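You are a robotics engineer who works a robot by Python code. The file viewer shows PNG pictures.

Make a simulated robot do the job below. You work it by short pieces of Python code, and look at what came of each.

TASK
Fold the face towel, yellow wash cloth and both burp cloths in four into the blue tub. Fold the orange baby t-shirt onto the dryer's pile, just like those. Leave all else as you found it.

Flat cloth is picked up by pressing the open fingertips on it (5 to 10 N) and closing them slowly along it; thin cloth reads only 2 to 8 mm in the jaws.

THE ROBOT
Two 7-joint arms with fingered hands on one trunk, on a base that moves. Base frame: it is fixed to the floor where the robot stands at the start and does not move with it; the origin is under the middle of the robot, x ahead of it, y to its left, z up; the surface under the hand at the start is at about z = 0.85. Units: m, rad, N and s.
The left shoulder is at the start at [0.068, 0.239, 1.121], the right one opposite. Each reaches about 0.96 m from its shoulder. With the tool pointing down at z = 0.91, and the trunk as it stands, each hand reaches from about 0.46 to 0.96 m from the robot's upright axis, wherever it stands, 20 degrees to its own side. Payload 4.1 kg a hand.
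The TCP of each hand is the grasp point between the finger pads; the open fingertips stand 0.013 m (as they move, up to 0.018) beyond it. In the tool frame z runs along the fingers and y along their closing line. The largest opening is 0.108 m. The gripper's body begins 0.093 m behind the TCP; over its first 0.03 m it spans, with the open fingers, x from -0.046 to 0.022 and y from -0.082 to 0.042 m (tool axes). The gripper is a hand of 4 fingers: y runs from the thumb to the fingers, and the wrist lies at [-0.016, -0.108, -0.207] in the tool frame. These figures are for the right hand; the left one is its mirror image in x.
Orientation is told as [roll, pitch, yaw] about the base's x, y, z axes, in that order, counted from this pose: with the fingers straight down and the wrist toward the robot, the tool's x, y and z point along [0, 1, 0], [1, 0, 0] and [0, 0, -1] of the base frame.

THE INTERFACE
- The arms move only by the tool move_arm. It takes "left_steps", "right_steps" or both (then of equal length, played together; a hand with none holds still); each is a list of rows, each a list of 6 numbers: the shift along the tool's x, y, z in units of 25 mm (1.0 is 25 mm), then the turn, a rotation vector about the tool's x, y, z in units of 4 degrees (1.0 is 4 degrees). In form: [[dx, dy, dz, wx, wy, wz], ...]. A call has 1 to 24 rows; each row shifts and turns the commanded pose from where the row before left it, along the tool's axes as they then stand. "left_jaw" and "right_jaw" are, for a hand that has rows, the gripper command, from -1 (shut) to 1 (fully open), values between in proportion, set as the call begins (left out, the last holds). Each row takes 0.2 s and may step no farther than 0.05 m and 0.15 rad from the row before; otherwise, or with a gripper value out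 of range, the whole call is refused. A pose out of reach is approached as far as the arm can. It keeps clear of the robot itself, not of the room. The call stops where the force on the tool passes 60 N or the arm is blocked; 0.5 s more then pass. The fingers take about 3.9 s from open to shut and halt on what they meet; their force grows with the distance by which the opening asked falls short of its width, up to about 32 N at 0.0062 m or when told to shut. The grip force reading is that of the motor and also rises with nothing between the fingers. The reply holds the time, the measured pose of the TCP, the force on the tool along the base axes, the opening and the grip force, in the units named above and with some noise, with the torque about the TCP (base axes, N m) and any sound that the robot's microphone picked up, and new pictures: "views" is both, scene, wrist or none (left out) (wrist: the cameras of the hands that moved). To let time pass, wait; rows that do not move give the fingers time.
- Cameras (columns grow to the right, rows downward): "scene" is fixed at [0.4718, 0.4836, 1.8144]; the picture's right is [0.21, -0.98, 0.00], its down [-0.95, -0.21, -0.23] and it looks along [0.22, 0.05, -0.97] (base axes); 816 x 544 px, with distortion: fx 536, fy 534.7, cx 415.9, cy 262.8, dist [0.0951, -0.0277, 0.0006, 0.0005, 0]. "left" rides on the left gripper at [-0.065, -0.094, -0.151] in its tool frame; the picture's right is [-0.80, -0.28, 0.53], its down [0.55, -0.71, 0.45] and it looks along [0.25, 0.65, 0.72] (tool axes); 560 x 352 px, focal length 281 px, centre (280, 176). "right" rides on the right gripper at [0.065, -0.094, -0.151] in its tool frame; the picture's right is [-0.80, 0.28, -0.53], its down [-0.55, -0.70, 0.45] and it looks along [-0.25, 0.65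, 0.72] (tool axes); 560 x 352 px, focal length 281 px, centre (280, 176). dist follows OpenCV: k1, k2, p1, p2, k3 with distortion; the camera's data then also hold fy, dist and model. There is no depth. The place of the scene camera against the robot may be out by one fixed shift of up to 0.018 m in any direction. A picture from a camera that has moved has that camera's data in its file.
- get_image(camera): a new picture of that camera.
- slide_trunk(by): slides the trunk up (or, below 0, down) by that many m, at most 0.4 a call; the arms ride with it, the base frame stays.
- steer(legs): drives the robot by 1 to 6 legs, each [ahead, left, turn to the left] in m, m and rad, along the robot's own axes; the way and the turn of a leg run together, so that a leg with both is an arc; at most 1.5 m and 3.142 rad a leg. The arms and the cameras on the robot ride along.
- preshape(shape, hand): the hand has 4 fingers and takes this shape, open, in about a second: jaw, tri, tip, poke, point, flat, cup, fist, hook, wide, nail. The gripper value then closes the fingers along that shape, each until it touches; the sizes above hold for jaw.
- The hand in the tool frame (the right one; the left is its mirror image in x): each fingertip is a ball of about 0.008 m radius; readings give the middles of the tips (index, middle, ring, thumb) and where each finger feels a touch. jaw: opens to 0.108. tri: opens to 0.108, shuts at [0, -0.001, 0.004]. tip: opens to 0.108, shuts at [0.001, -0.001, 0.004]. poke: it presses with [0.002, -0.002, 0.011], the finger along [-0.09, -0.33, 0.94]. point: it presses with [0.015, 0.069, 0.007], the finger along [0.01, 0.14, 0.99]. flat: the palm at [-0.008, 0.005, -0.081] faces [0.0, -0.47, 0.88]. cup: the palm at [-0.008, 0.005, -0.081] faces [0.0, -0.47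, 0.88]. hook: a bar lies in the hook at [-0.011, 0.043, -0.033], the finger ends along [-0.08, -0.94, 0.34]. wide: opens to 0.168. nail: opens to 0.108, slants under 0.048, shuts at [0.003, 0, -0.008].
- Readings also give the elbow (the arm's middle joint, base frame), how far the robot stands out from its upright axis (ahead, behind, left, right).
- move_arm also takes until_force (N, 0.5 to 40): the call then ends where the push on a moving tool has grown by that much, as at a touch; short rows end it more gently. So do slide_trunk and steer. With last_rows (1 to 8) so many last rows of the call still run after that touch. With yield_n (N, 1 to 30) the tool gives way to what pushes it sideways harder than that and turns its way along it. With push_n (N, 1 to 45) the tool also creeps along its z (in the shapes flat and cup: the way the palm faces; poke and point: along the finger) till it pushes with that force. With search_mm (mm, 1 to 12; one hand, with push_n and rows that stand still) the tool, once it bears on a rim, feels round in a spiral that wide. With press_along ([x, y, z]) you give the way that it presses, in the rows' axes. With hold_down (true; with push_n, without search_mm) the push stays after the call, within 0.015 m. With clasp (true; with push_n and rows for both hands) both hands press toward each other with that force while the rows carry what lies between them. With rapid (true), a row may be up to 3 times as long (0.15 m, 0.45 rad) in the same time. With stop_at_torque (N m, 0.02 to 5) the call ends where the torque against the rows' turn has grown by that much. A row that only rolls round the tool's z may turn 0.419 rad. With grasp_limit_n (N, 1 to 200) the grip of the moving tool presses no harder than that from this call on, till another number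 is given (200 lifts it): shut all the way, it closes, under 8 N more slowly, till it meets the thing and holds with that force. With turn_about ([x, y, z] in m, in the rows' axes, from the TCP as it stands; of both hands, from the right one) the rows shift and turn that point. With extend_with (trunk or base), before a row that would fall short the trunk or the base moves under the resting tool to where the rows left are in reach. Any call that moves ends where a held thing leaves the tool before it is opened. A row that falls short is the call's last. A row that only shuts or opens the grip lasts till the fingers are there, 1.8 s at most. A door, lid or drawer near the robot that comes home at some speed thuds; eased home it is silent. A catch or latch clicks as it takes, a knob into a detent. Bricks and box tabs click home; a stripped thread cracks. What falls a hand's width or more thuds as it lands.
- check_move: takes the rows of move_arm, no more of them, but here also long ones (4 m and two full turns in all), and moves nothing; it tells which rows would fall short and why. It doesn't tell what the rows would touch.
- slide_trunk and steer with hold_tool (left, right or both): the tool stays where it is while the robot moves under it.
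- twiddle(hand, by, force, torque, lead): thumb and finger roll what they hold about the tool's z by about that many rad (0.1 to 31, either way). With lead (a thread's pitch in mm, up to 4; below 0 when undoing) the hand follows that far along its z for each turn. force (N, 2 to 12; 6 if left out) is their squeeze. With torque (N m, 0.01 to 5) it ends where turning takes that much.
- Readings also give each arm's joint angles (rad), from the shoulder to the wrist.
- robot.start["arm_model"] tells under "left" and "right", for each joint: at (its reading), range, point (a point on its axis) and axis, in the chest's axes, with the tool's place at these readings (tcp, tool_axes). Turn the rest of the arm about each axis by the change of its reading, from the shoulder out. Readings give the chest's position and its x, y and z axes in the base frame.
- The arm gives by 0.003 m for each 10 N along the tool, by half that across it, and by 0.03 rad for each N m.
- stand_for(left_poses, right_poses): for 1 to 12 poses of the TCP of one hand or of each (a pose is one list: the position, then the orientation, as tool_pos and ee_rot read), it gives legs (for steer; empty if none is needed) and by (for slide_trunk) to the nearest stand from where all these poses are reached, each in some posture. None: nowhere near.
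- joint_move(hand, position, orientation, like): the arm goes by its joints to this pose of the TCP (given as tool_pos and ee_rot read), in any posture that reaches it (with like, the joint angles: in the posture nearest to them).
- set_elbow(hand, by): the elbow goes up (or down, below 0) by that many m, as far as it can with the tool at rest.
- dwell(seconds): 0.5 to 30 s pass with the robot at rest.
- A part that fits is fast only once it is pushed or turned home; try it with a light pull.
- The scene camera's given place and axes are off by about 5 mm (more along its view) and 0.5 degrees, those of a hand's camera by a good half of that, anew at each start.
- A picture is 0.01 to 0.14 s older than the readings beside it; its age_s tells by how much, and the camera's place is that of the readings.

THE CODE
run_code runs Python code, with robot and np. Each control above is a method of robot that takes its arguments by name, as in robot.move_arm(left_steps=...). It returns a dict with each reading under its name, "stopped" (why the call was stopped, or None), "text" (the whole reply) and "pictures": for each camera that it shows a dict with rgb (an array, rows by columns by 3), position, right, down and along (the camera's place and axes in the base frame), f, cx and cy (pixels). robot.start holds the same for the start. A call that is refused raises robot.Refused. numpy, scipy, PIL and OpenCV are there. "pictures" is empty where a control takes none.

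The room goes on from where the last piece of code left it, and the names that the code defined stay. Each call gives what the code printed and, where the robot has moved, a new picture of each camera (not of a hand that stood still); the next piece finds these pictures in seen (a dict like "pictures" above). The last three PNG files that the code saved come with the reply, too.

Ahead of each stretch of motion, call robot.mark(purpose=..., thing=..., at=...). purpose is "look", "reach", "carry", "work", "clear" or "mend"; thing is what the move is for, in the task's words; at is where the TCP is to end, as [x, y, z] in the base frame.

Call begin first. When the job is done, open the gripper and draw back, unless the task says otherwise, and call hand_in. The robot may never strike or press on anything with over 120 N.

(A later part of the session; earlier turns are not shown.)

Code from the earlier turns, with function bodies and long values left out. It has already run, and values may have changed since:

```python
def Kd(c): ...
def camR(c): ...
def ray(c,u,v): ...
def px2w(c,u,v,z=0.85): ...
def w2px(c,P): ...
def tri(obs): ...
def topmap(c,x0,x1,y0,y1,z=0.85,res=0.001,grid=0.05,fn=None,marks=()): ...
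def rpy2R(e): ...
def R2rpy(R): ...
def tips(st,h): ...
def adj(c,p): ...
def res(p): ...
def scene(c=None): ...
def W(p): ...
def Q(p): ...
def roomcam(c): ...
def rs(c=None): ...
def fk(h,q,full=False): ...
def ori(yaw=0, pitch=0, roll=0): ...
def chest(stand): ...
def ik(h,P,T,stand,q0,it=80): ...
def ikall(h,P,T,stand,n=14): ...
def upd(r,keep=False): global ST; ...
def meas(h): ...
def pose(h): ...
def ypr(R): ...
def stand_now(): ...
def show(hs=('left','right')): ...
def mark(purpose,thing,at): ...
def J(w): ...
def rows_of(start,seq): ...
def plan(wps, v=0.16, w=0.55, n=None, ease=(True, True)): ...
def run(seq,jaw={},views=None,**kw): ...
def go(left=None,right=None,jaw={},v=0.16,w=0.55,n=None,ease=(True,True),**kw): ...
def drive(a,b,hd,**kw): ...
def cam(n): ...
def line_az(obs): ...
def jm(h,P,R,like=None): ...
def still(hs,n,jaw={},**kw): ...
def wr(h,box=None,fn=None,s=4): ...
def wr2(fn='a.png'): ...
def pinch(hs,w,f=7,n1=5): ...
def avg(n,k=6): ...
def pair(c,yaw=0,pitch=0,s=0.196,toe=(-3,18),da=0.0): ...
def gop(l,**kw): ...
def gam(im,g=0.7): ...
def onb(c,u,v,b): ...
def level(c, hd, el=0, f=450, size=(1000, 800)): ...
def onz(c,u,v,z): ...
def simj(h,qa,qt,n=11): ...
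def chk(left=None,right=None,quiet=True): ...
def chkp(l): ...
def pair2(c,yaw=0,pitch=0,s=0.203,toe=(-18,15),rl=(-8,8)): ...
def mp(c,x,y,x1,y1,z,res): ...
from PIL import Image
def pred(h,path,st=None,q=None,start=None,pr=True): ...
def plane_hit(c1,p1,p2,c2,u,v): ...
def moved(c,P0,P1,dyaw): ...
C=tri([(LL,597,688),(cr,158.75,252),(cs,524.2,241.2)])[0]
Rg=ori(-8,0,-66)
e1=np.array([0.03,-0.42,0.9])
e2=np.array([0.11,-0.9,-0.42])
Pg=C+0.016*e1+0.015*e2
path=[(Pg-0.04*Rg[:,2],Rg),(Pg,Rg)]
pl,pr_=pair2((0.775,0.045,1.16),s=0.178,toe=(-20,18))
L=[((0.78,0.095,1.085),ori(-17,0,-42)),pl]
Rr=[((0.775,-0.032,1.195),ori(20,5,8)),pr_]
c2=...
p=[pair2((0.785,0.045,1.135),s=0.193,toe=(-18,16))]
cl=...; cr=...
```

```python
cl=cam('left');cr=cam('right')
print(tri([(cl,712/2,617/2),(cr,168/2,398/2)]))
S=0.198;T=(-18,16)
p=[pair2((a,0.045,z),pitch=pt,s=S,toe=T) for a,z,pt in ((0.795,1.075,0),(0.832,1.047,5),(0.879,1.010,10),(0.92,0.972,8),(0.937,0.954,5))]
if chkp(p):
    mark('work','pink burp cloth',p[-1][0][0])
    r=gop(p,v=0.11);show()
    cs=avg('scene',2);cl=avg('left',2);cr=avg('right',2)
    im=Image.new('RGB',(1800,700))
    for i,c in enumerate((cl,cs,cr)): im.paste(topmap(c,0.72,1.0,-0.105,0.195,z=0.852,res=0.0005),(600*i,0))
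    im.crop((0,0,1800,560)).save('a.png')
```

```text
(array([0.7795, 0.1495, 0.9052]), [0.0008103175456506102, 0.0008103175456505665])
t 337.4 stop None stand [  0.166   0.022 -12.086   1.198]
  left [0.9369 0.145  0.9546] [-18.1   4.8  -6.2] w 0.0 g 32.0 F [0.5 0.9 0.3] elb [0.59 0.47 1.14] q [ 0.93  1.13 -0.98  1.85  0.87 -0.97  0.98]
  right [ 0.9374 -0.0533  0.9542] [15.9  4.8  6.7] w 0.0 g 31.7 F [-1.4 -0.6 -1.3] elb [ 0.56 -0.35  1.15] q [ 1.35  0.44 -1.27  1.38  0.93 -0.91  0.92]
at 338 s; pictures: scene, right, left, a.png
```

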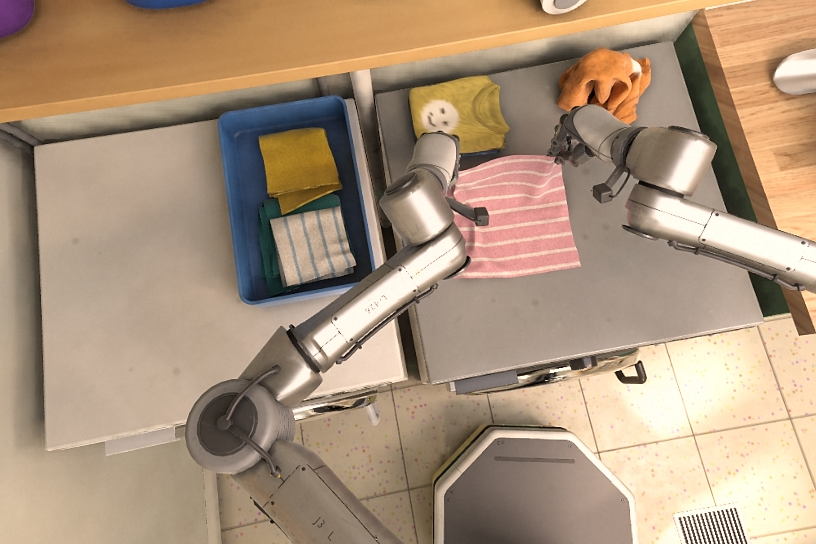

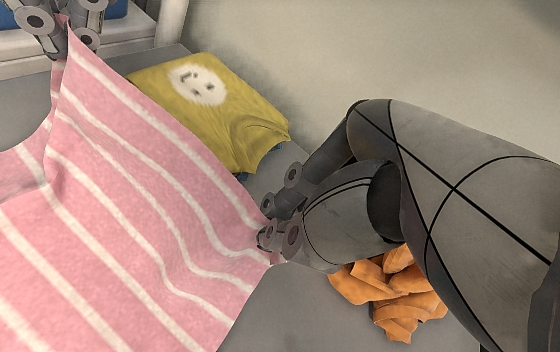

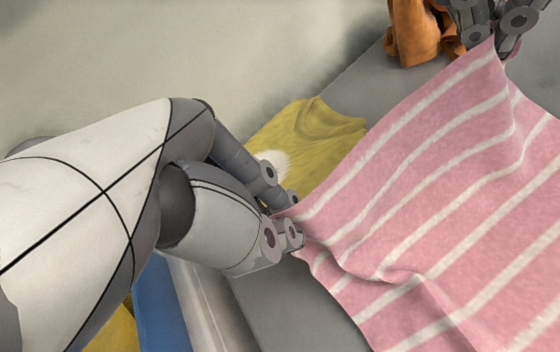

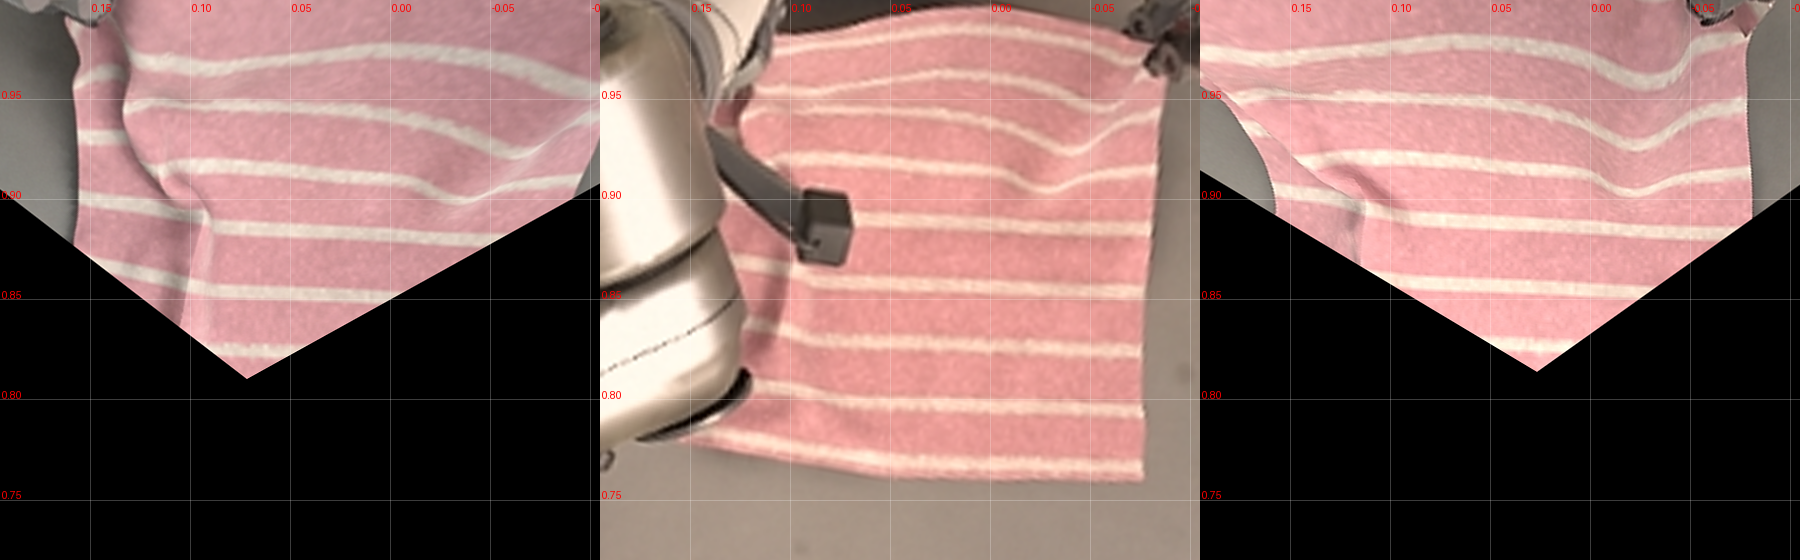

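```python
p=[pair2((a,0.045,z),yaw=y,pitch=pt,s=S,toe=T) for a,z,pt,y in ((0.912,0.968,8,-1),(0.88,0.962,14,-2),(0.83,0.925,24,-3),(0.785,0.873,30,-4))]
print(p[-1][0][0],p[-1][1][0])
pred('left',[x[0] for x in p]);pred('right',[x[1] for x in p])
if chkp(p):
    mark('work','pink burp cloth',p[-1][0][0])
    r=gop(p,v=0.10);show()
    cs=avg('scene',2);cl=avg('left',2);cr=avg('right',2)
    im=Image.new('RGB',(1800,560))
    for i,c in enumerate((cl,cs,cr)): im.paste(topmap(c,0.70,0.98,-0.105,0.195,z=0.855,res=0.0005),(600*i,0))
    im.save('a.png')
```

```text
[0.7919 0.1438 0.873 ] [ 0.7781 -0.0538  0.873 ]
left [ 0.89  1.16 -0.97  1.96  0.79 -0.97  1.04] 0.0001 elb [0.59 0.49 1.14] wr [0.8  0.22 1.16]
left [ 0.78  1.19 -0.94  2.09  0.57 -0.95  1.14] 0.0 elb [0.56 0.51 1.12] wr [0.75 0.22 1.14]
left [ 0.52  1.16 -0.9   2.19  0.11 -0.93  1.27] 0.0 elb [0.52 0.53 1.07] wr [0.68 0.23 1.07]
left [ 0.29  1.07 -0.88  2.18 -0.25 -0.86  1.34] 0.0 elb [0.46 0.53 1.01] wr [0.62 0.23 1.  ]
right [ 1.31  0.51 -1.26  1.56  0.8  -0.96  1.04] 0.0 elb [ 0.56 -0.38  1.14] wr [ 0.79 -0.12  1.16]
right [ 1.22  0.55 -1.27  1.74  0.55 -1.01  1.19] 0.0 elb [ 0.54 -0.4   1.11] wr [ 0.74 -0.12  1.14]
right [ 1.03  0.57 -1.31  1.9   0.12 -1.07  1.34] 0.0 elb [ 0.5  -0.42  1.05] wr [ 0.66 -0.12  1.07]
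right [ 0.85  0.56 -1.37  1.94 -0.21 -1.1   1.42] 0.0 elb [ 0.46 -0.42  0.99] wr [ 0.59 -0.11  1.  ]
t 340.6 stop None stand [  0.166   0.022 -12.086   1.199]
  left [0.7918 0.1443 0.8733] [-24.5  28.2   2.1] w 0.0 g 32.4 F [1.4 0.6 1.4] elb [0.46 0.53 1.02] q [ 0.29  1.09 -0.88  2.18 -0.26 -0.85  1.35]
  right [ 0.7778 -0.0544  0.8722] [14.8 28.7 -1.2] w 0.0 g 32.2 F [-0.1 -2.2  1.5] elb [ 0.45 -0.42  0.99] q [ 0.85  0.55 -1.37  1.92 -0.22 -1.09  1.42]
at 341 s; pictures: scene, right, left, a.png
```

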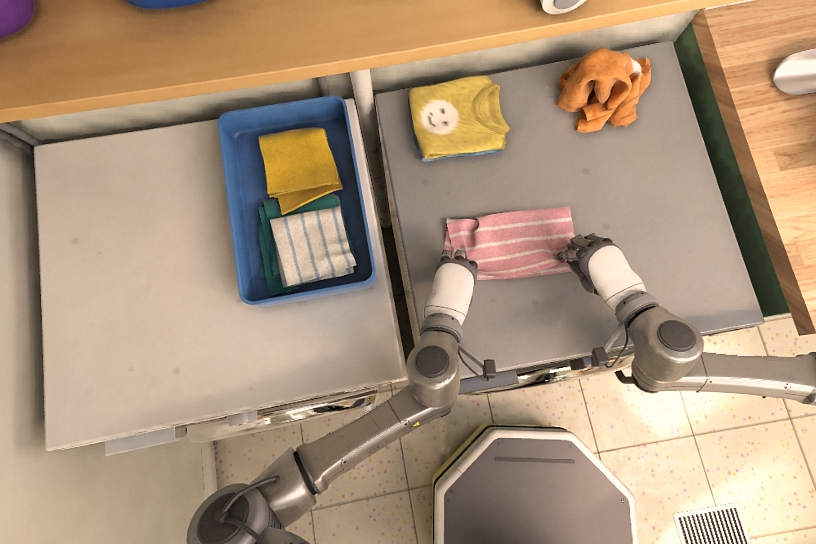

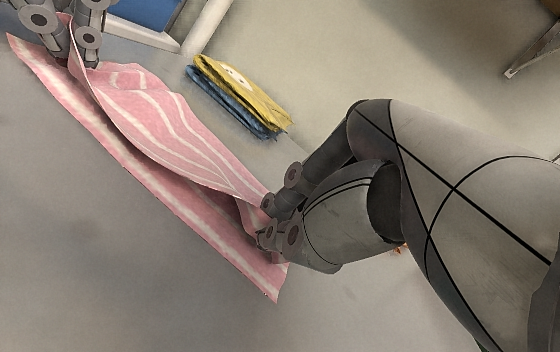

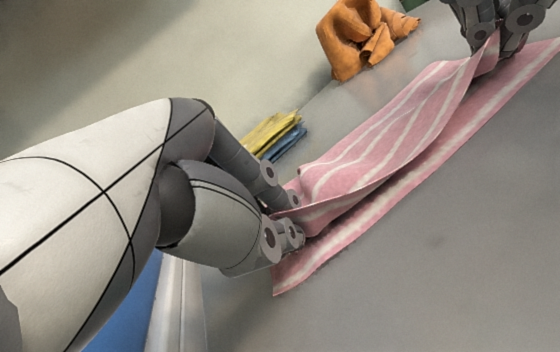

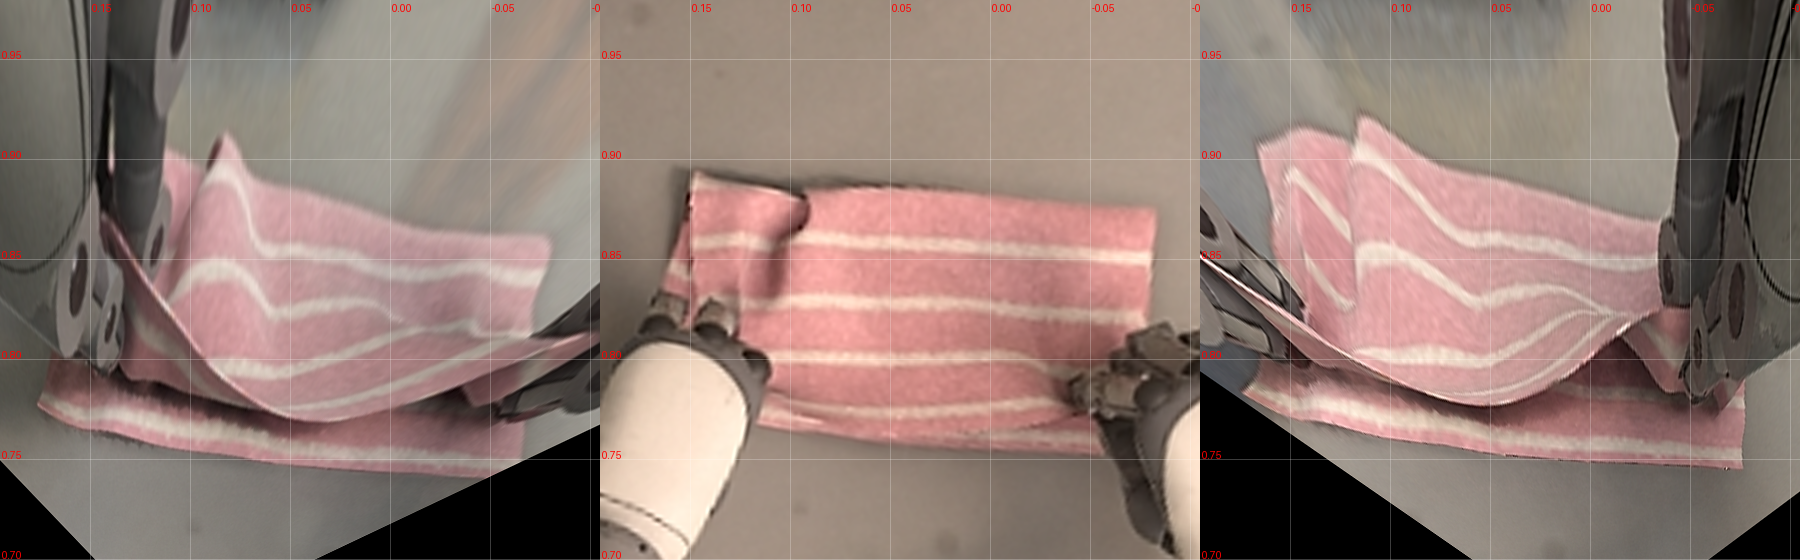

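```python
p=[pair2((a,0.045,z),yaw=-4,pitch=pt,s=s,toe=T) for a,z,pt,s in ((0.775,0.875,30,S),(0.757,0.881,30,S+0.004),(0.735,0.905,28,S+0.008))]
if chkp(p):
    mark('clear','pink burp cloth',p[-1][0][0])
    r=gop(p,jaw={'left':0.024,'right':0.024},n=9);show()
    cs=avg('scene',2);cl=avg('left',2);cr=avg('right',2)
    im=Image.new('RGB',(1800,560))
    for i,c in enumerate((cl,cs,cr)): im.paste(topmap(c,0.70,0.98,-0.105,0.195,z=0.855,res=0.0005),(600*i,0))
    im.save('a.png')
```

```text
t 342.9 stop None stand [  0.166   0.022 -12.086   1.197]
  left [0.7427 0.1478 0.9047] [-24.1  26.8   1.3] w 0.0242 g 0.0 F [-0.2  0.5  0. ] elb [0.45 0.55 1.04] q [ 0.26  1.17 -0.88  2.38 -0.22 -0.98  1.36]
  right [ 0.7282 -0.0585  0.9051] [13.9 26.6 -0.2] w 0.0254 g 0.1 F [ 0.5 -0.5 -1.2] elb [ 0.45 -0.44  1.  ] q [ 0.85  0.6  -1.36  2.14 -0.15 -1.26  1.38]
at 343 s; pictures: scene, right, left, a.png
```

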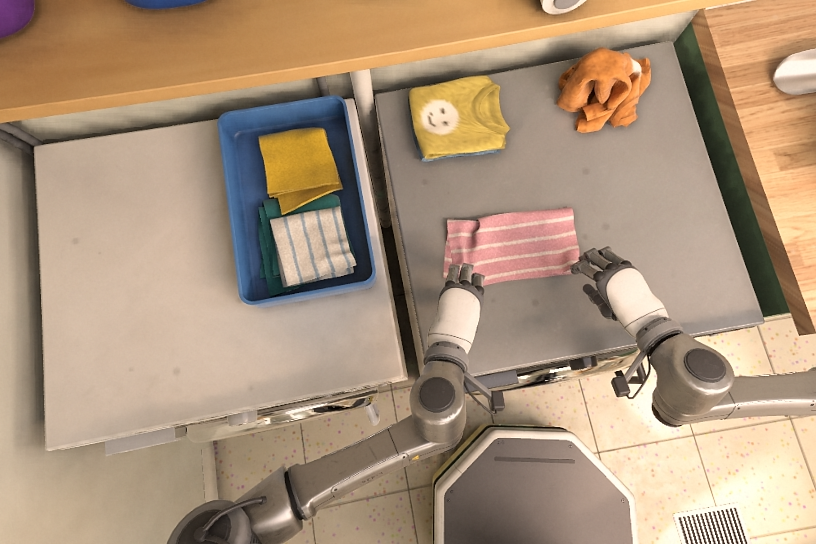

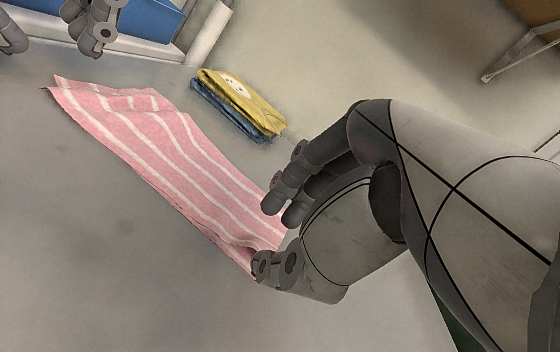

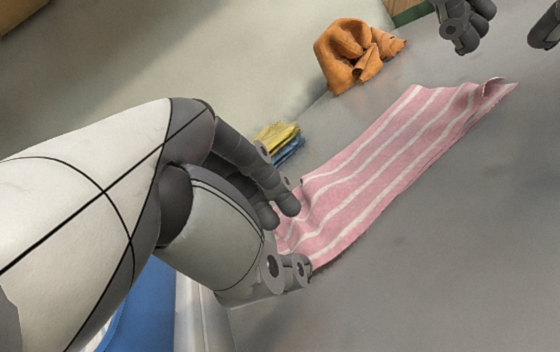

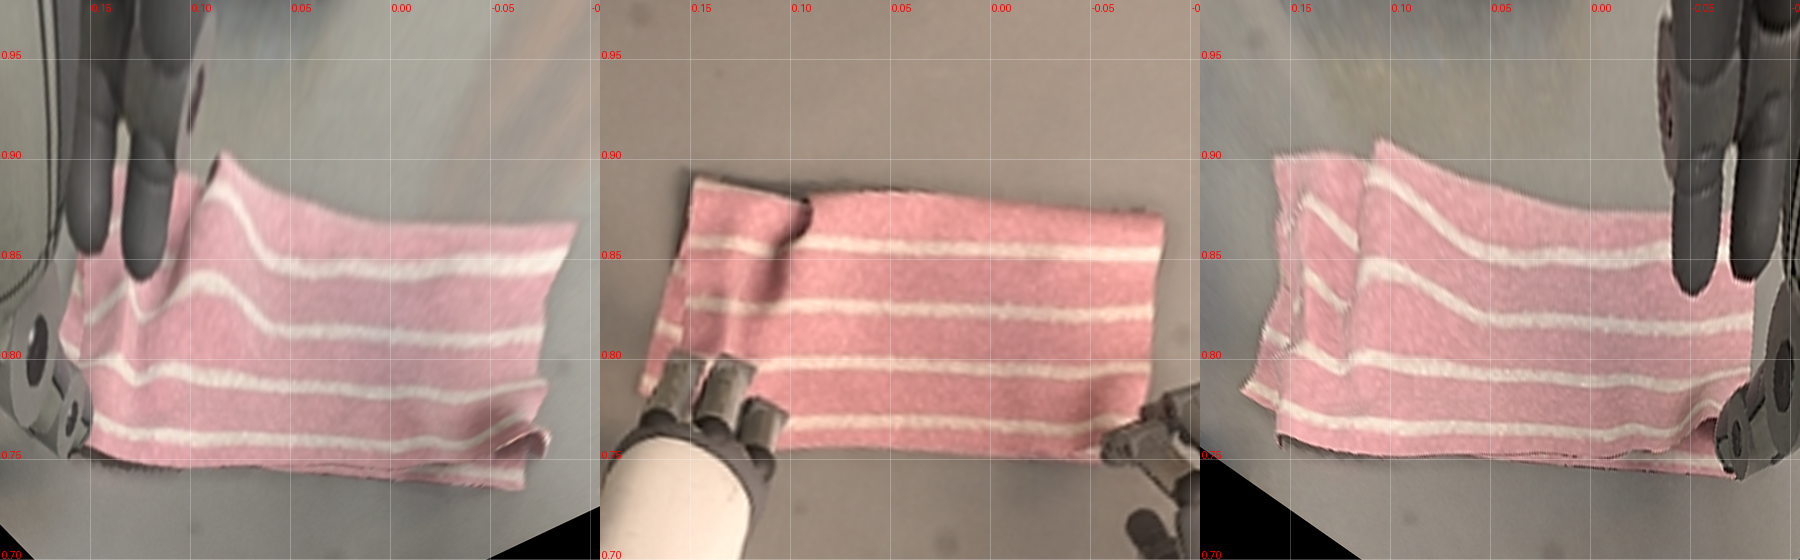

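```python
Pm=np.array([0.807,0.047,0.867]);Rm=ori(-93,0,0)
L=[((0.76,0.125,0.935),ori(-45,15,0)),((0.795,0.07,0.925),ori(-78,4,0)),((0.807,0.047,0.895),Rm),(Pm,Rm)]
Rr=[((0.745,-0.11,0.945),ori(14,22,0)),((0.79,-0.17,0.975),ori(12,18,0)),((0.83,-0.2,0.99),ori(10,16,0)),((0.85,-0.21,0.995),ori(10,15,0))]
pred('left',L);pred('right',Rr)
if chk(left=L,right=Rr):
    mark('reach','pink burp cloth',Pm)
    r=go(left=L,right=Rr,jaw={'left':0.085},v=0.13,w=0.55);show()
    cs=avg('scene',2);cl=avg('left',2)
    im=Image.new('RGB',(1200,560))
    for i,c in enumerate((cl,cs)): im.paste(topmap(c,0.70,0.98,-0.105,0.195,z=0.855,res=0.0005,marks=[Pm]),(600*i,0))
    im.save('a.png')
```

```text
left [ 0.67  1.37 -1.07  2.35  0.44 -0.67  1.01] 0.0002 elb [0.51 0.55 1.15] wr [0.66 0.25 1.11]
left [ 1.27  1.23 -1.46  2.05  1.56 -0.56 -0.1 ] 0.0001 elb [0.61 0.47 1.23] wr [0.79 0.19 1.12]
left [ 1.28  1.07 -1.41  1.85  1.84 -0.74 -0.55] 0.0001 elb [0.64 0.42 1.21] wr [0.83 0.15 1.1 ]
left [ 1.24  1.04 -1.43  1.82  1.81 -0.71 -0.57] 0.0 elb [0.64 0.42 1.19] wr [0.83 0.15 1.07]
right [ 0.94  0.76 -1.27  2.22  0.11 -1.21  1.33] 0.0 elb [ 0.45 -0.48  1.05] wr [ 0.58 -0.17  1.1 ]
right [ 1.04  0.88 -1.21  2.14  0.37 -1.11  1.25] 0.0 elb [ 0.45 -0.51  1.1 ] wr [ 0.63 -0.22  1.14]
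right [ 1.11  0.89 -1.19  2.02  0.51 -1.05  1.18] 0.0 elb [ 0.46 -0.51  1.13] wr [ 0.67 -0.24  1.16]
right [ 1.14  0.89 -1.19  1.95  0.58 -1.02  1.13] 0.0001 elb [ 0.47 -0.5   1.14] wr [ 0.7  -0.25  1.17]
t 346.8 stop None stand [  0.166   0.022 -12.086   1.2  ]
  left [0.8069 0.0468 0.8667] [-93.1   0.2  -0.1] w 0.0854 g 0.1 F [2.3 1.2 0.1] elb [0.64 0.42 1.2 ] q [ 1.24  1.05 -1.44  1.82  1.82 -0.7  -0.59]
  right [ 0.8496 -0.2104  0.9954] [ 9.7 15.1  0.2] w 0.0254 g 0.0 F [-1.4 -1.8 -0.3] elb [ 0.46 -0.51  1.14] q [ 1.13  0.87 -1.18  1.95  0.56 -1.03  1.14]
at 347 s; pictures: scene, right, left, a.png
```

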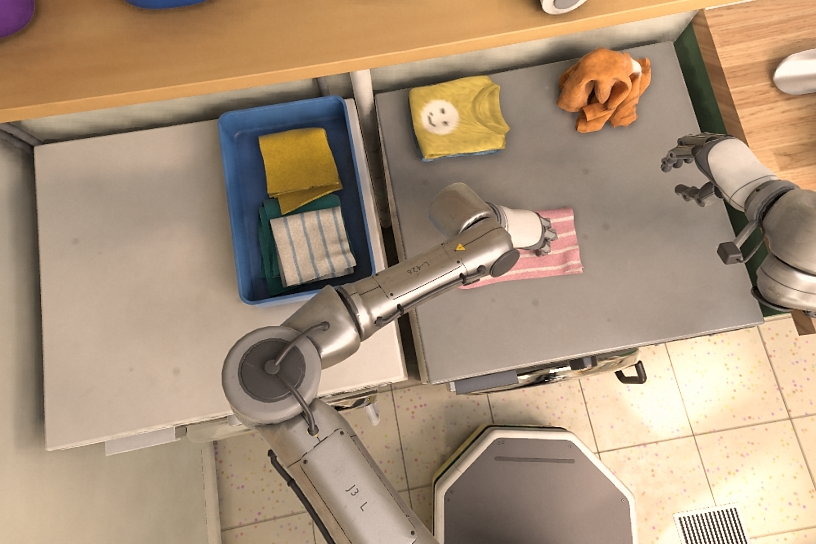

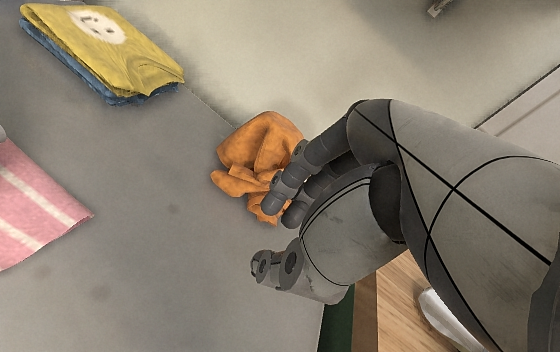

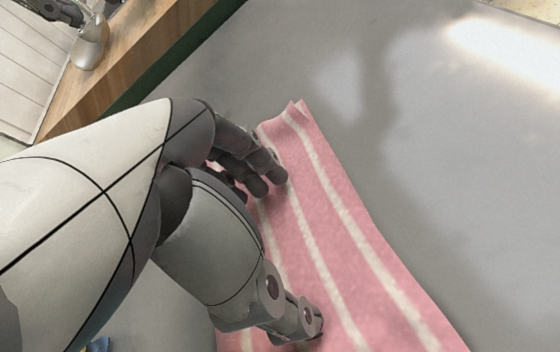

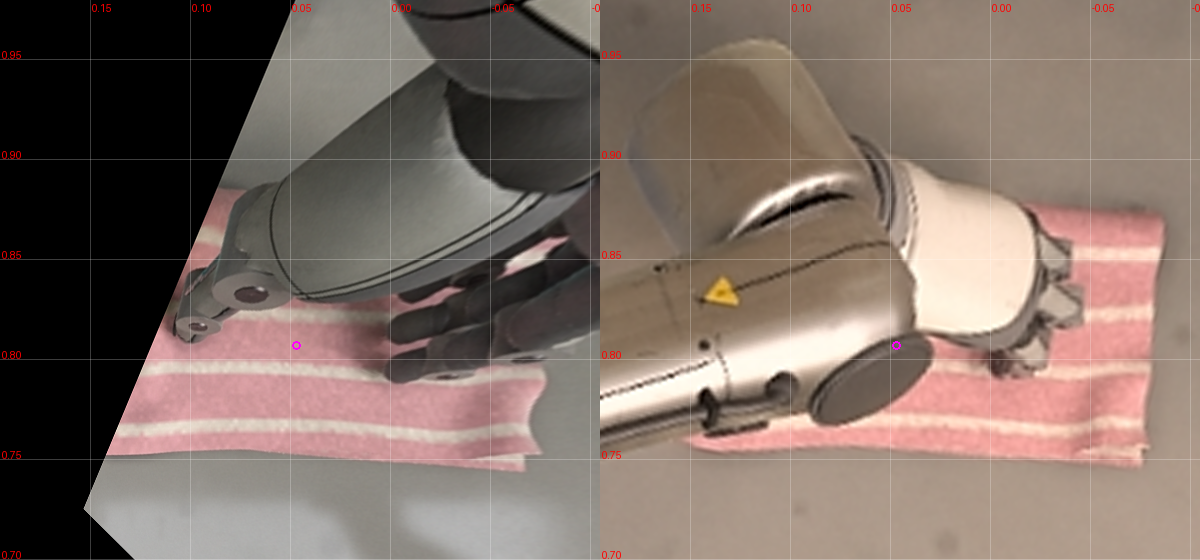

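```python
mark('work','pink burp cloth',Pm)
r=pinch(['left'],0.085)
a=wr('left',(180,100,420,340),s=3)
L=[((0.807,0.047,0.91),Rm),((0.80,0.075,0.965),ori(-78)),((0.765,0.18,1.0),ori(-45))]
if chk(left=L):
    mark('carry','pink burp cloth',(0.908,0.397,0.925))
    r=go(left=L,v=0.13,w=0.55);show(['left'])
    cr=cam('right');cl=cam('left');cs=cam('scene')
    im=Image.new('RGB',(1440,720));im.paste(a,(0,0));im.paste(wr('left',(180,112,420,352),s=3),(720,0));im.save('a.png')
    Image.fromarray(cs['rgb']).crop((200,80,560,360)).resize((1080,840),Image.LANCZOS).save('s.png')
```

```text
t 348.3 stop None stand [  0.166   0.022 -12.086   1.2  ]
  left [0.8074 0.0459 0.8617] [-93.1   0.6   0.2] w 0.085 g 0.0 F [0.1 1.7 7.6] elb [0.64 0.42 1.19] q [ 1.23  1.05 -1.44  1.81  1.82 -0.69 -0.6 ]
t 355.0 stop None stand [  0.166   0.022 -12.086   1.2  ]
  left [0.8074 0.0467 0.863 ] [-93.1   0.3   0.1] w 0.0 g 31.5 F [3.2 1.6 7.3] elb [0.64 0.42 1.19] q [ 1.23  1.05 -1.44  1.82  1.82 -0.69 -0.59]
[[[-0.0086, 0.0023, 0.004], [0.0075, 0.0053, 0.0052], [0.0277, 0.0018, -0.0009], [-0.0006, -0.0137, 0.0039]]]
t 357.7 stop None stand [  0.166   0.022 -12.086   1.2  ]
  left [0.7651 0.1796 1.0025] [-45.3  -0.1  -0. ] w 0.0 g 32.2 F [ 1.1  0.4 -0.6] elb [0.51 0.55 1.29] q [ 1.29  1.59 -1.46  2.36  1.13 -0.71  0.71]
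at 358 s; pictures: scene, left, a.png, s.png
```

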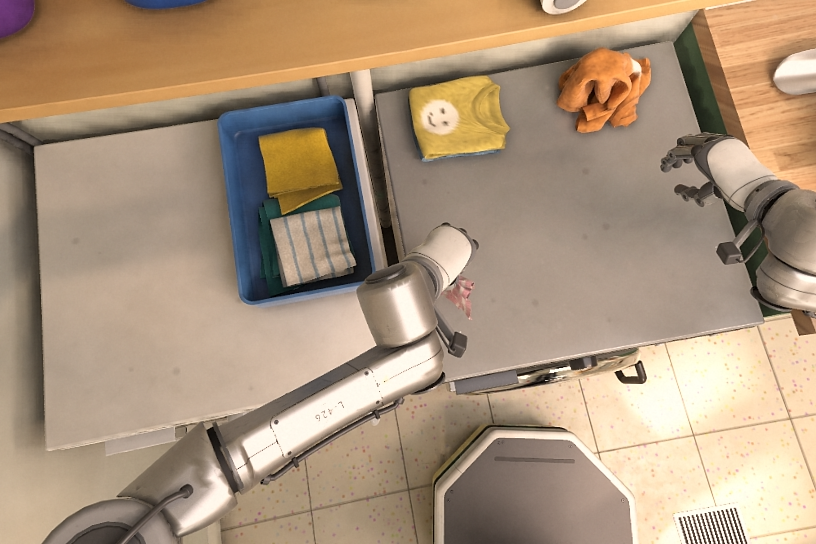

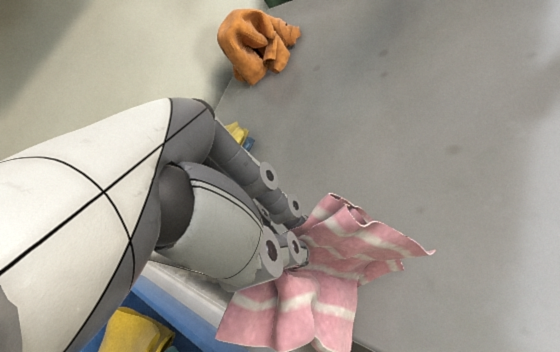

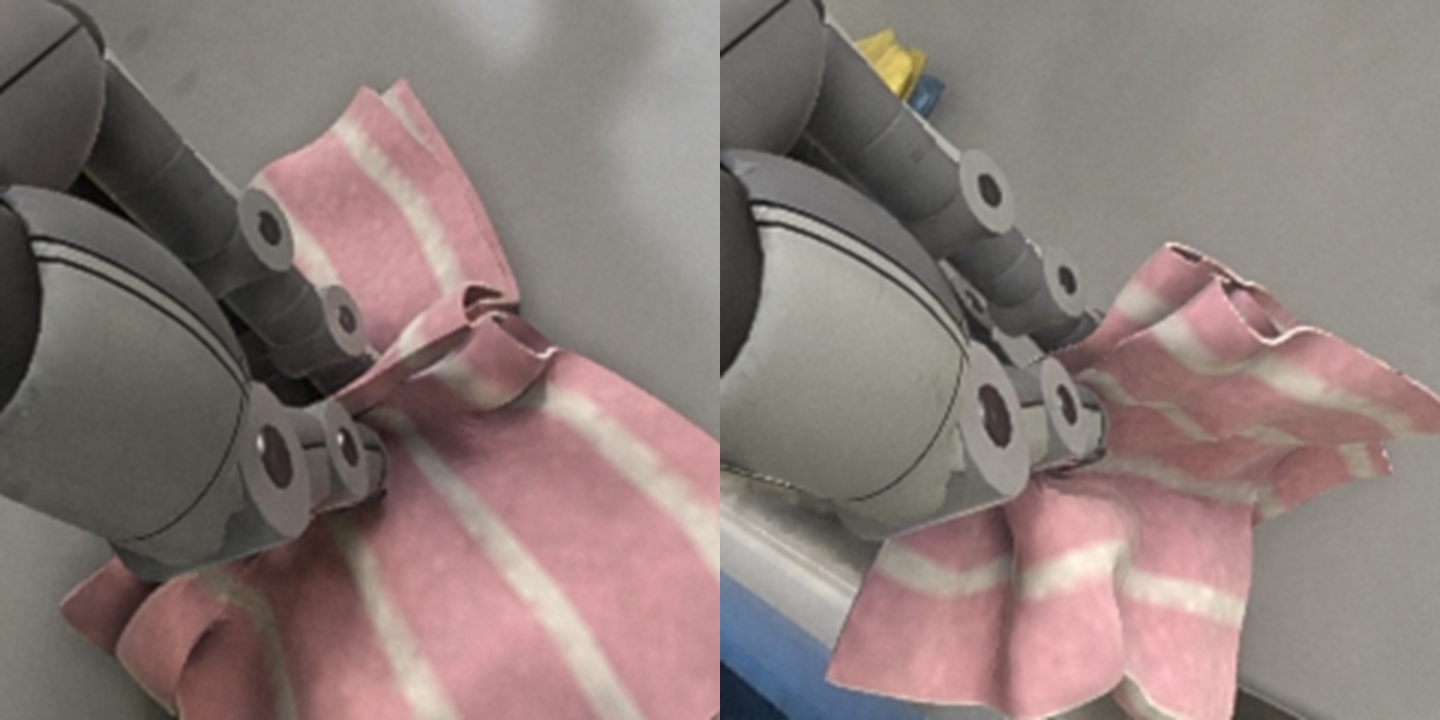

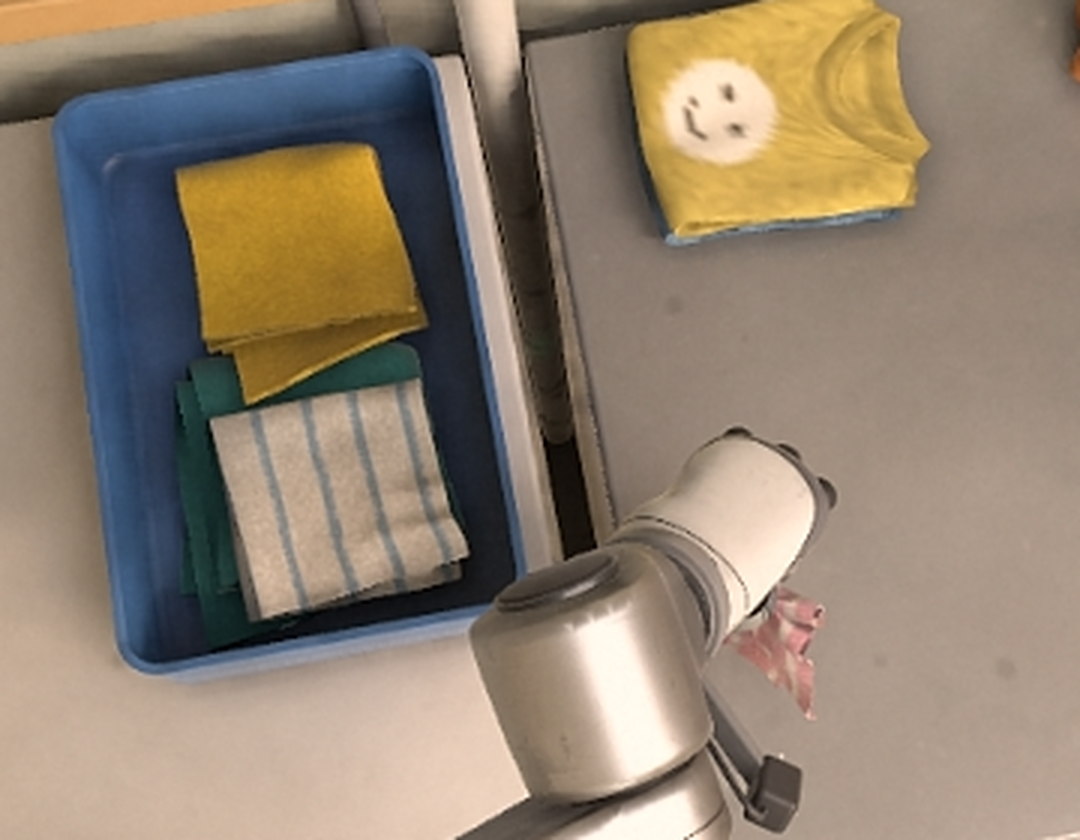

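```python
L=[((0.73,0.31,1.0),ori(-18)),((0.725,0.389,0.985),ori(-3)),((0.76,0.397,0.972),ori(0)),((0.815,0.397,0.962),ori(0,-10)),((0.85,0.397,0.953),ori(0,-18)),((0.882,0.397,0.943),ori(0,-25)),((0.903,0.397,0.927),ori(0,-30))]
pred('left',L)
if chk(left=L):
    r=go(left=L,v=0.13,w=0.55);show(['left'])
    cl=avg('left',2);cs=avg('scene',2)
    Image.fromarray(cl['rgb']).resize((1120,704),Image.LANCZOS).save('l.png')
    im=Image.new('RGB',(1200,600))
    for i,c in enumerate((cl,cs)): im.paste(topmap(c,0.74,1.04,0.25,0.55,z=0.905,res=0.0005),(600*i,0))
    im.save('a.png')
```

```text
left [ 1.14  1.9  -1.49  2.46  0.85 -0.72  1.15] 0.0077 elb [0.4  0.59 1.32] wr [0.64 0.36 1.21]
left [ 1.06  2.01 -1.56  2.43  0.72 -0.69  1.36] 0.0001 elb [0.37 0.59 1.33] wr [0.62 0.41 1.19]
left [ 1.07  1.92 -1.55  2.33  0.73 -0.71  1.38] 0.0001 elb [0.4  0.59 1.32] wr [0.65 0.41 1.18]
left [ 1.19  1.73 -1.51  2.09  1.18 -0.86  1.05] 0.0001 elb [0.46 0.58 1.29] wr [0.74 0.41 1.18]
left [ 1.25  1.58 -1.5   1.86  1.42 -0.98  0.85] 0.0 elb [0.51 0.55 1.28] wr [0.81 0.41 1.18]
left [ 1.28  1.44 -1.49  1.61  1.59 -1.1   0.68] 0.0 elb [0.56 0.52 1.26] wr [0.87 0.41 1.18]
left [ 1.28  1.32 -1.49  1.4   1.67 -1.18  0.56] 0.0 elb [0.59 0.49 1.25] wr [0.91 0.41 1.16]
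t 362.3 stop None stand [  0.166   0.022 -12.086   1.2  ]
  left [0.9023 0.3982 0.9263] [  0.4 -30.1   0.2] w 0.0 g 31.7 F [ 1.8  0.3 -1.5] elb [0.58 0.49 1.25] q [ 1.31  1.33 -1.52  1.4   1.68 -1.16  0.55]
at 362 s; pictures: scene, left, l.png, a.png
```

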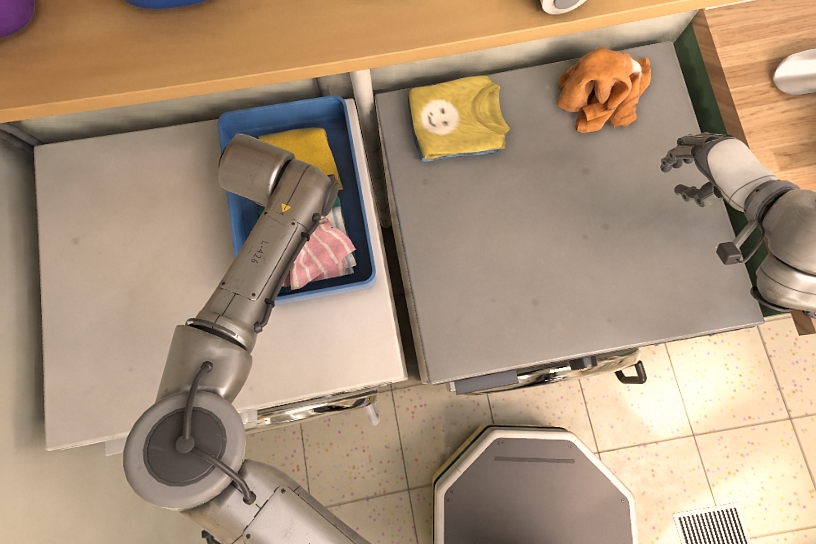

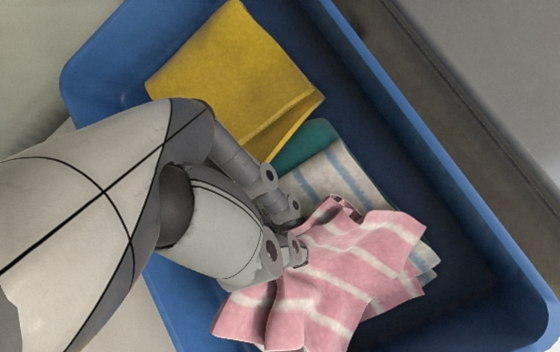

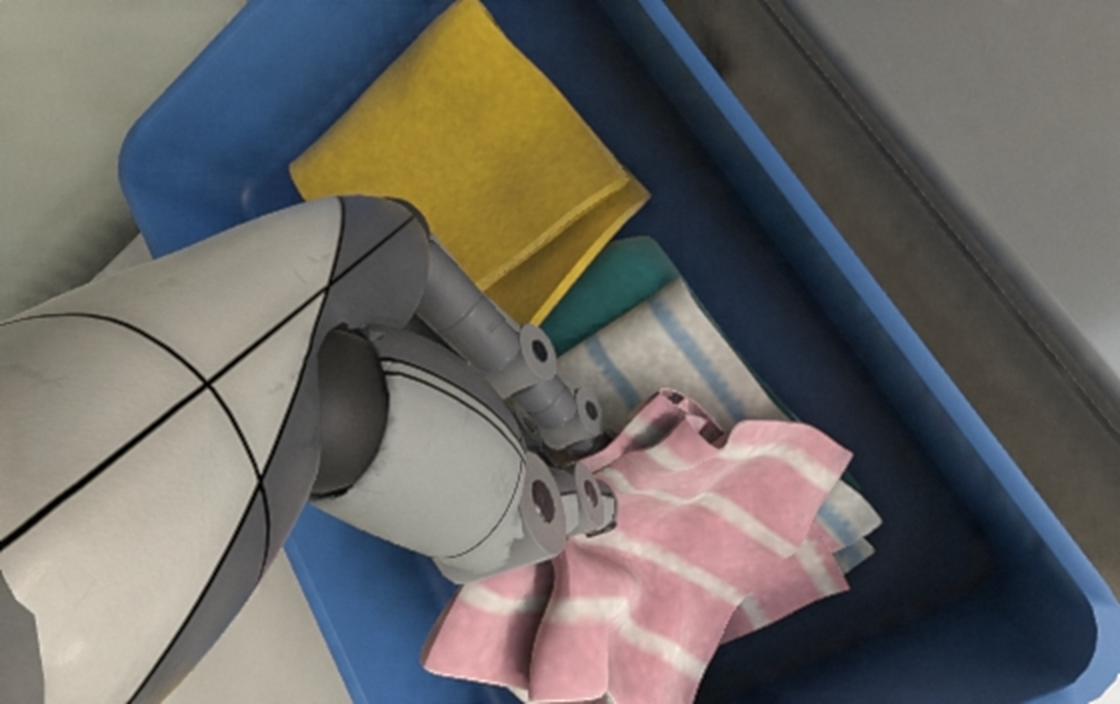

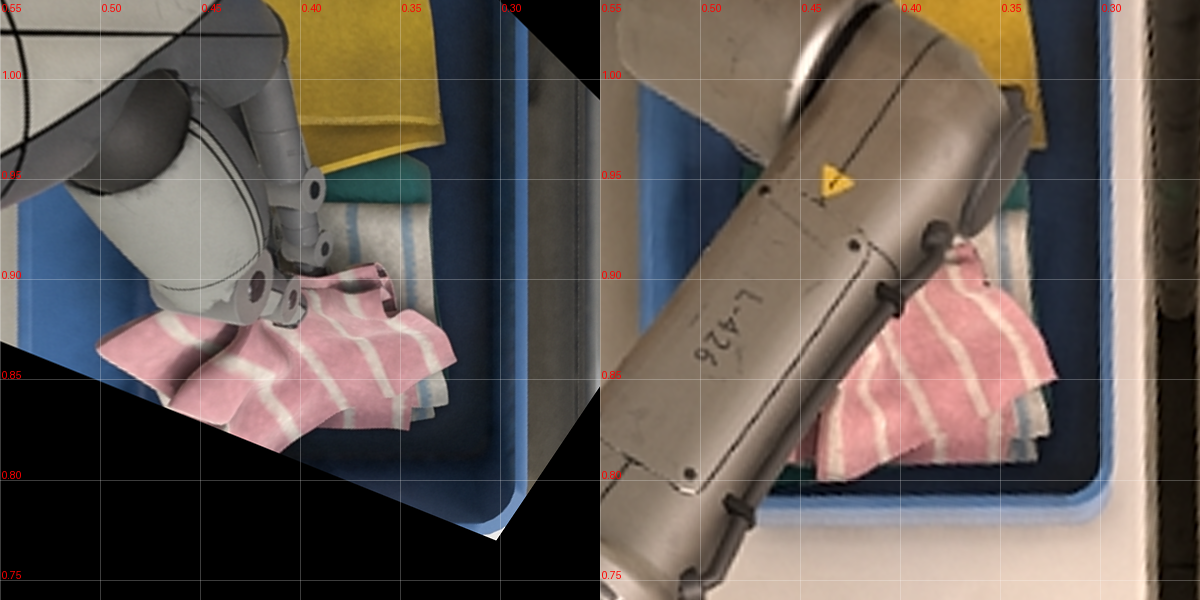

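```python
L=[((0.915,0.397,0.925),ori(0,-30)),((0.935,0.397,0.928),ori(0,-30)),((0.95,0.397,0.945),ori(0,-26))]
L2=[((0.935,0.385,0.975),ori(-8,-14)),((0.86,0.31,1.0),ori(-20,2)),((0.80,0.22,1.0),ori(-28,10))]
pred('left',L+L2)
if chk(left=L+L2):
    mark('clear','pink burp cloth',L2[-1][0])
    r=go(left=L,jaw={'left':0.04},n=9,ease=(True,False));show(['left'])
    a=cam('left')
    r=go(left=L2,v=0.15,ease=(False,True));show(['left'])
    Image.fromarray(a['rgb']).resize((1120,704),Image.LANCZOS).save('l.png')
    cs=avg('scene',3)
    topmap(cs,0.76,1.16,0.27,0.55,z=0.905,res=0.0004,fn='a.png')
```

```text
left [ 1.3   1.28 -1.52  1.34  1.7  -1.17  0.52] 0.0001 elb [0.6  0.48 1.24] wr [0.92 0.41 1.16]
left [ 1.31  1.22 -1.51  1.22  1.72 -1.19  0.46] 0.0 elb [0.61 0.47 1.24] wr [0.94 0.41 1.16]
left [ 1.33  1.24 -1.5   1.23  1.69 -1.16  0.48] 0.0001 elb [0.61 0.47 1.25] wr [0.94 0.41 1.18]
left [ 1.32  1.42 -1.49  1.57  1.53 -0.95  0.56] 0.0 elb [0.56 0.52 1.27] wr [0.88 0.41 1.2 ]
left [ 1.22  1.65 -1.47  2.09  1.07 -0.68  0.9 ] 0.0002 elb [0.49 0.56 1.29] wr [0.76 0.36 1.2 ]
left [ 1.09  1.64 -1.42  2.34  0.61 -0.66  1.23] 0.0001 elb [0.49 0.57 1.27] wr [0.68 0.3  1.19]
t 364.8 stop None stand [  0.166   0.022 -12.086   1.2  ]
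  left [0.9503 0.3968 0.9448] [ -0.3 -26.   -0.1] w 0.0406 g 0.1 F [ 1.7  0.7 -1.8] elb [0.6  0.47 1.25] q [ 1.32  1.25 -1.48  1.23  1.68 -1.16  0.47]
t 367.5 stop None stand [  0.166   0.022 -12.086   1.2  ]
  left [0.7995 0.2191 1.0007] [-27.6   9.7   0.1] w 0.0406 g 0.0 F [ 2.3  1.5 -1. ] elb [0.48 0.57 1.27] q [ 1.06  1.65 -1.38  2.34  0.62 -0.67  1.22]
at 367 s; pictures: scene, left, l.png, a.png
```

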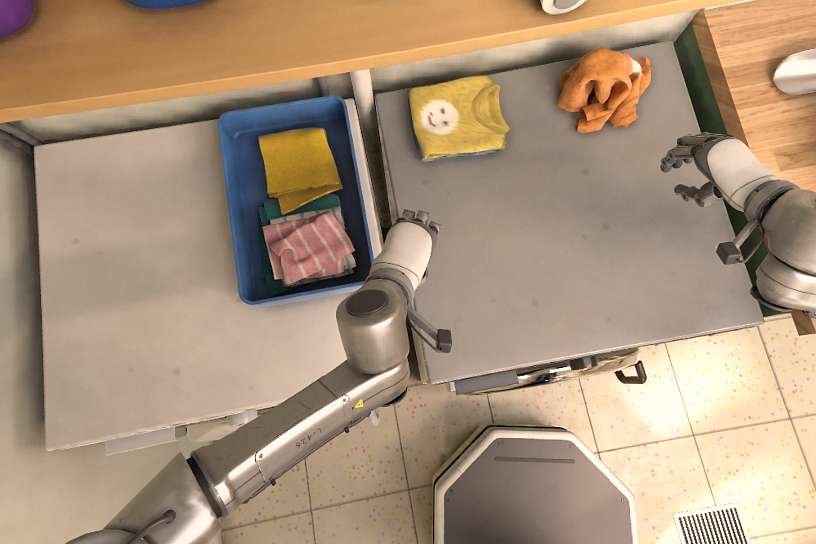

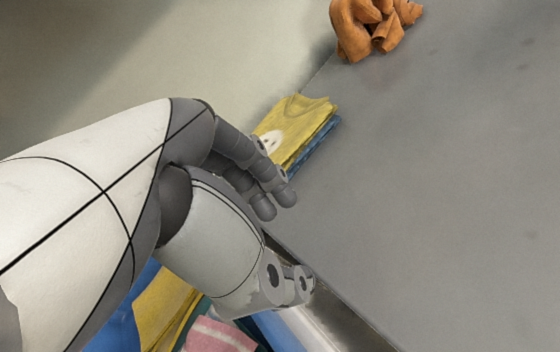

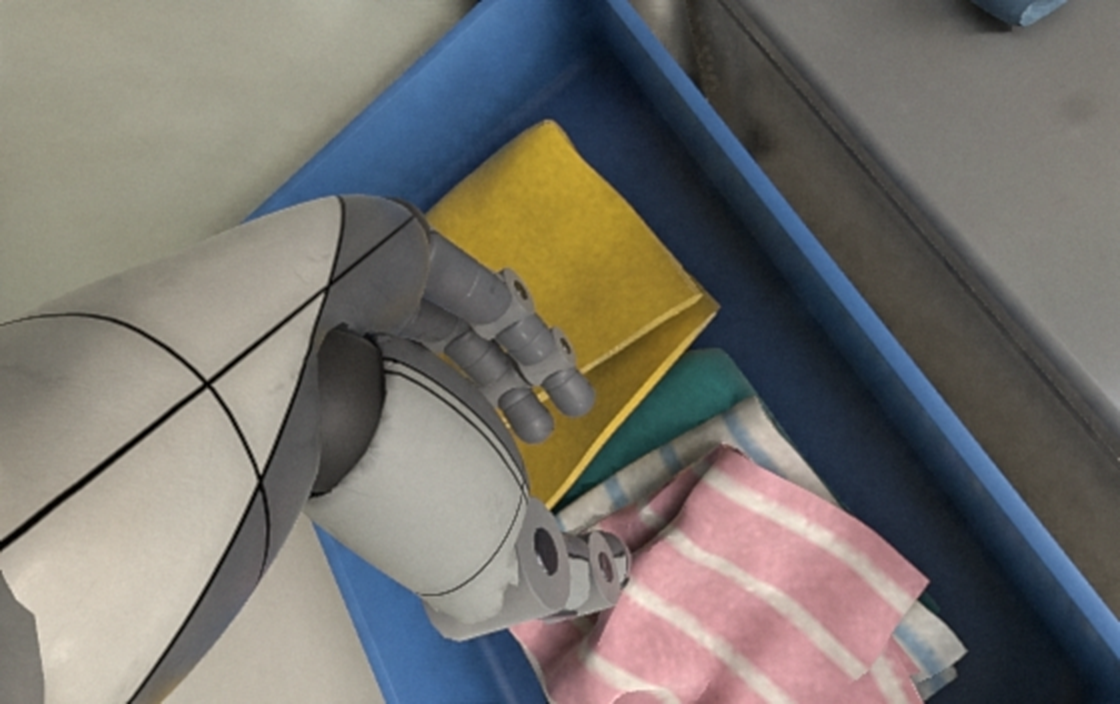

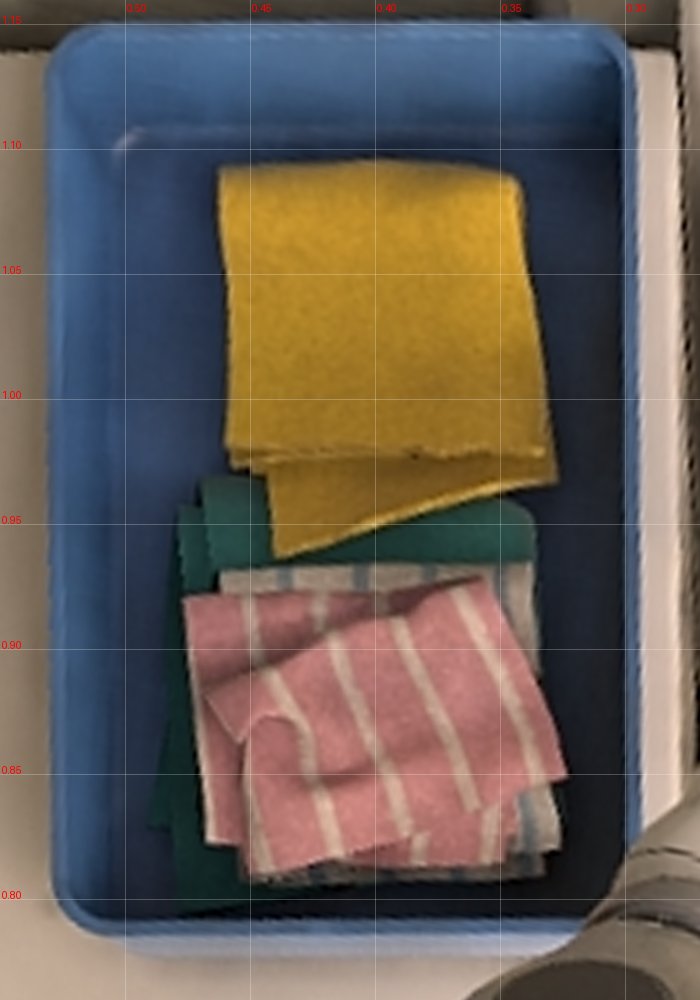

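```python
cA=a;cS=avg('scene',6)
A=Image.fromarray(cA['rgb']).crop((240,192,500,352)).resize((1300,800),Image.LANCZOS);A.save('l.png')
B=Image.fromarray(cS['rgb']).crop((250,195,370,305)).resize((1200,1100),Image.LANCZOS);B.save('s.png')
print(cA['position'])
```

```text
[0.9323 0.3328 1.1216]
at 367 s; pictures: l.png, s.png
```

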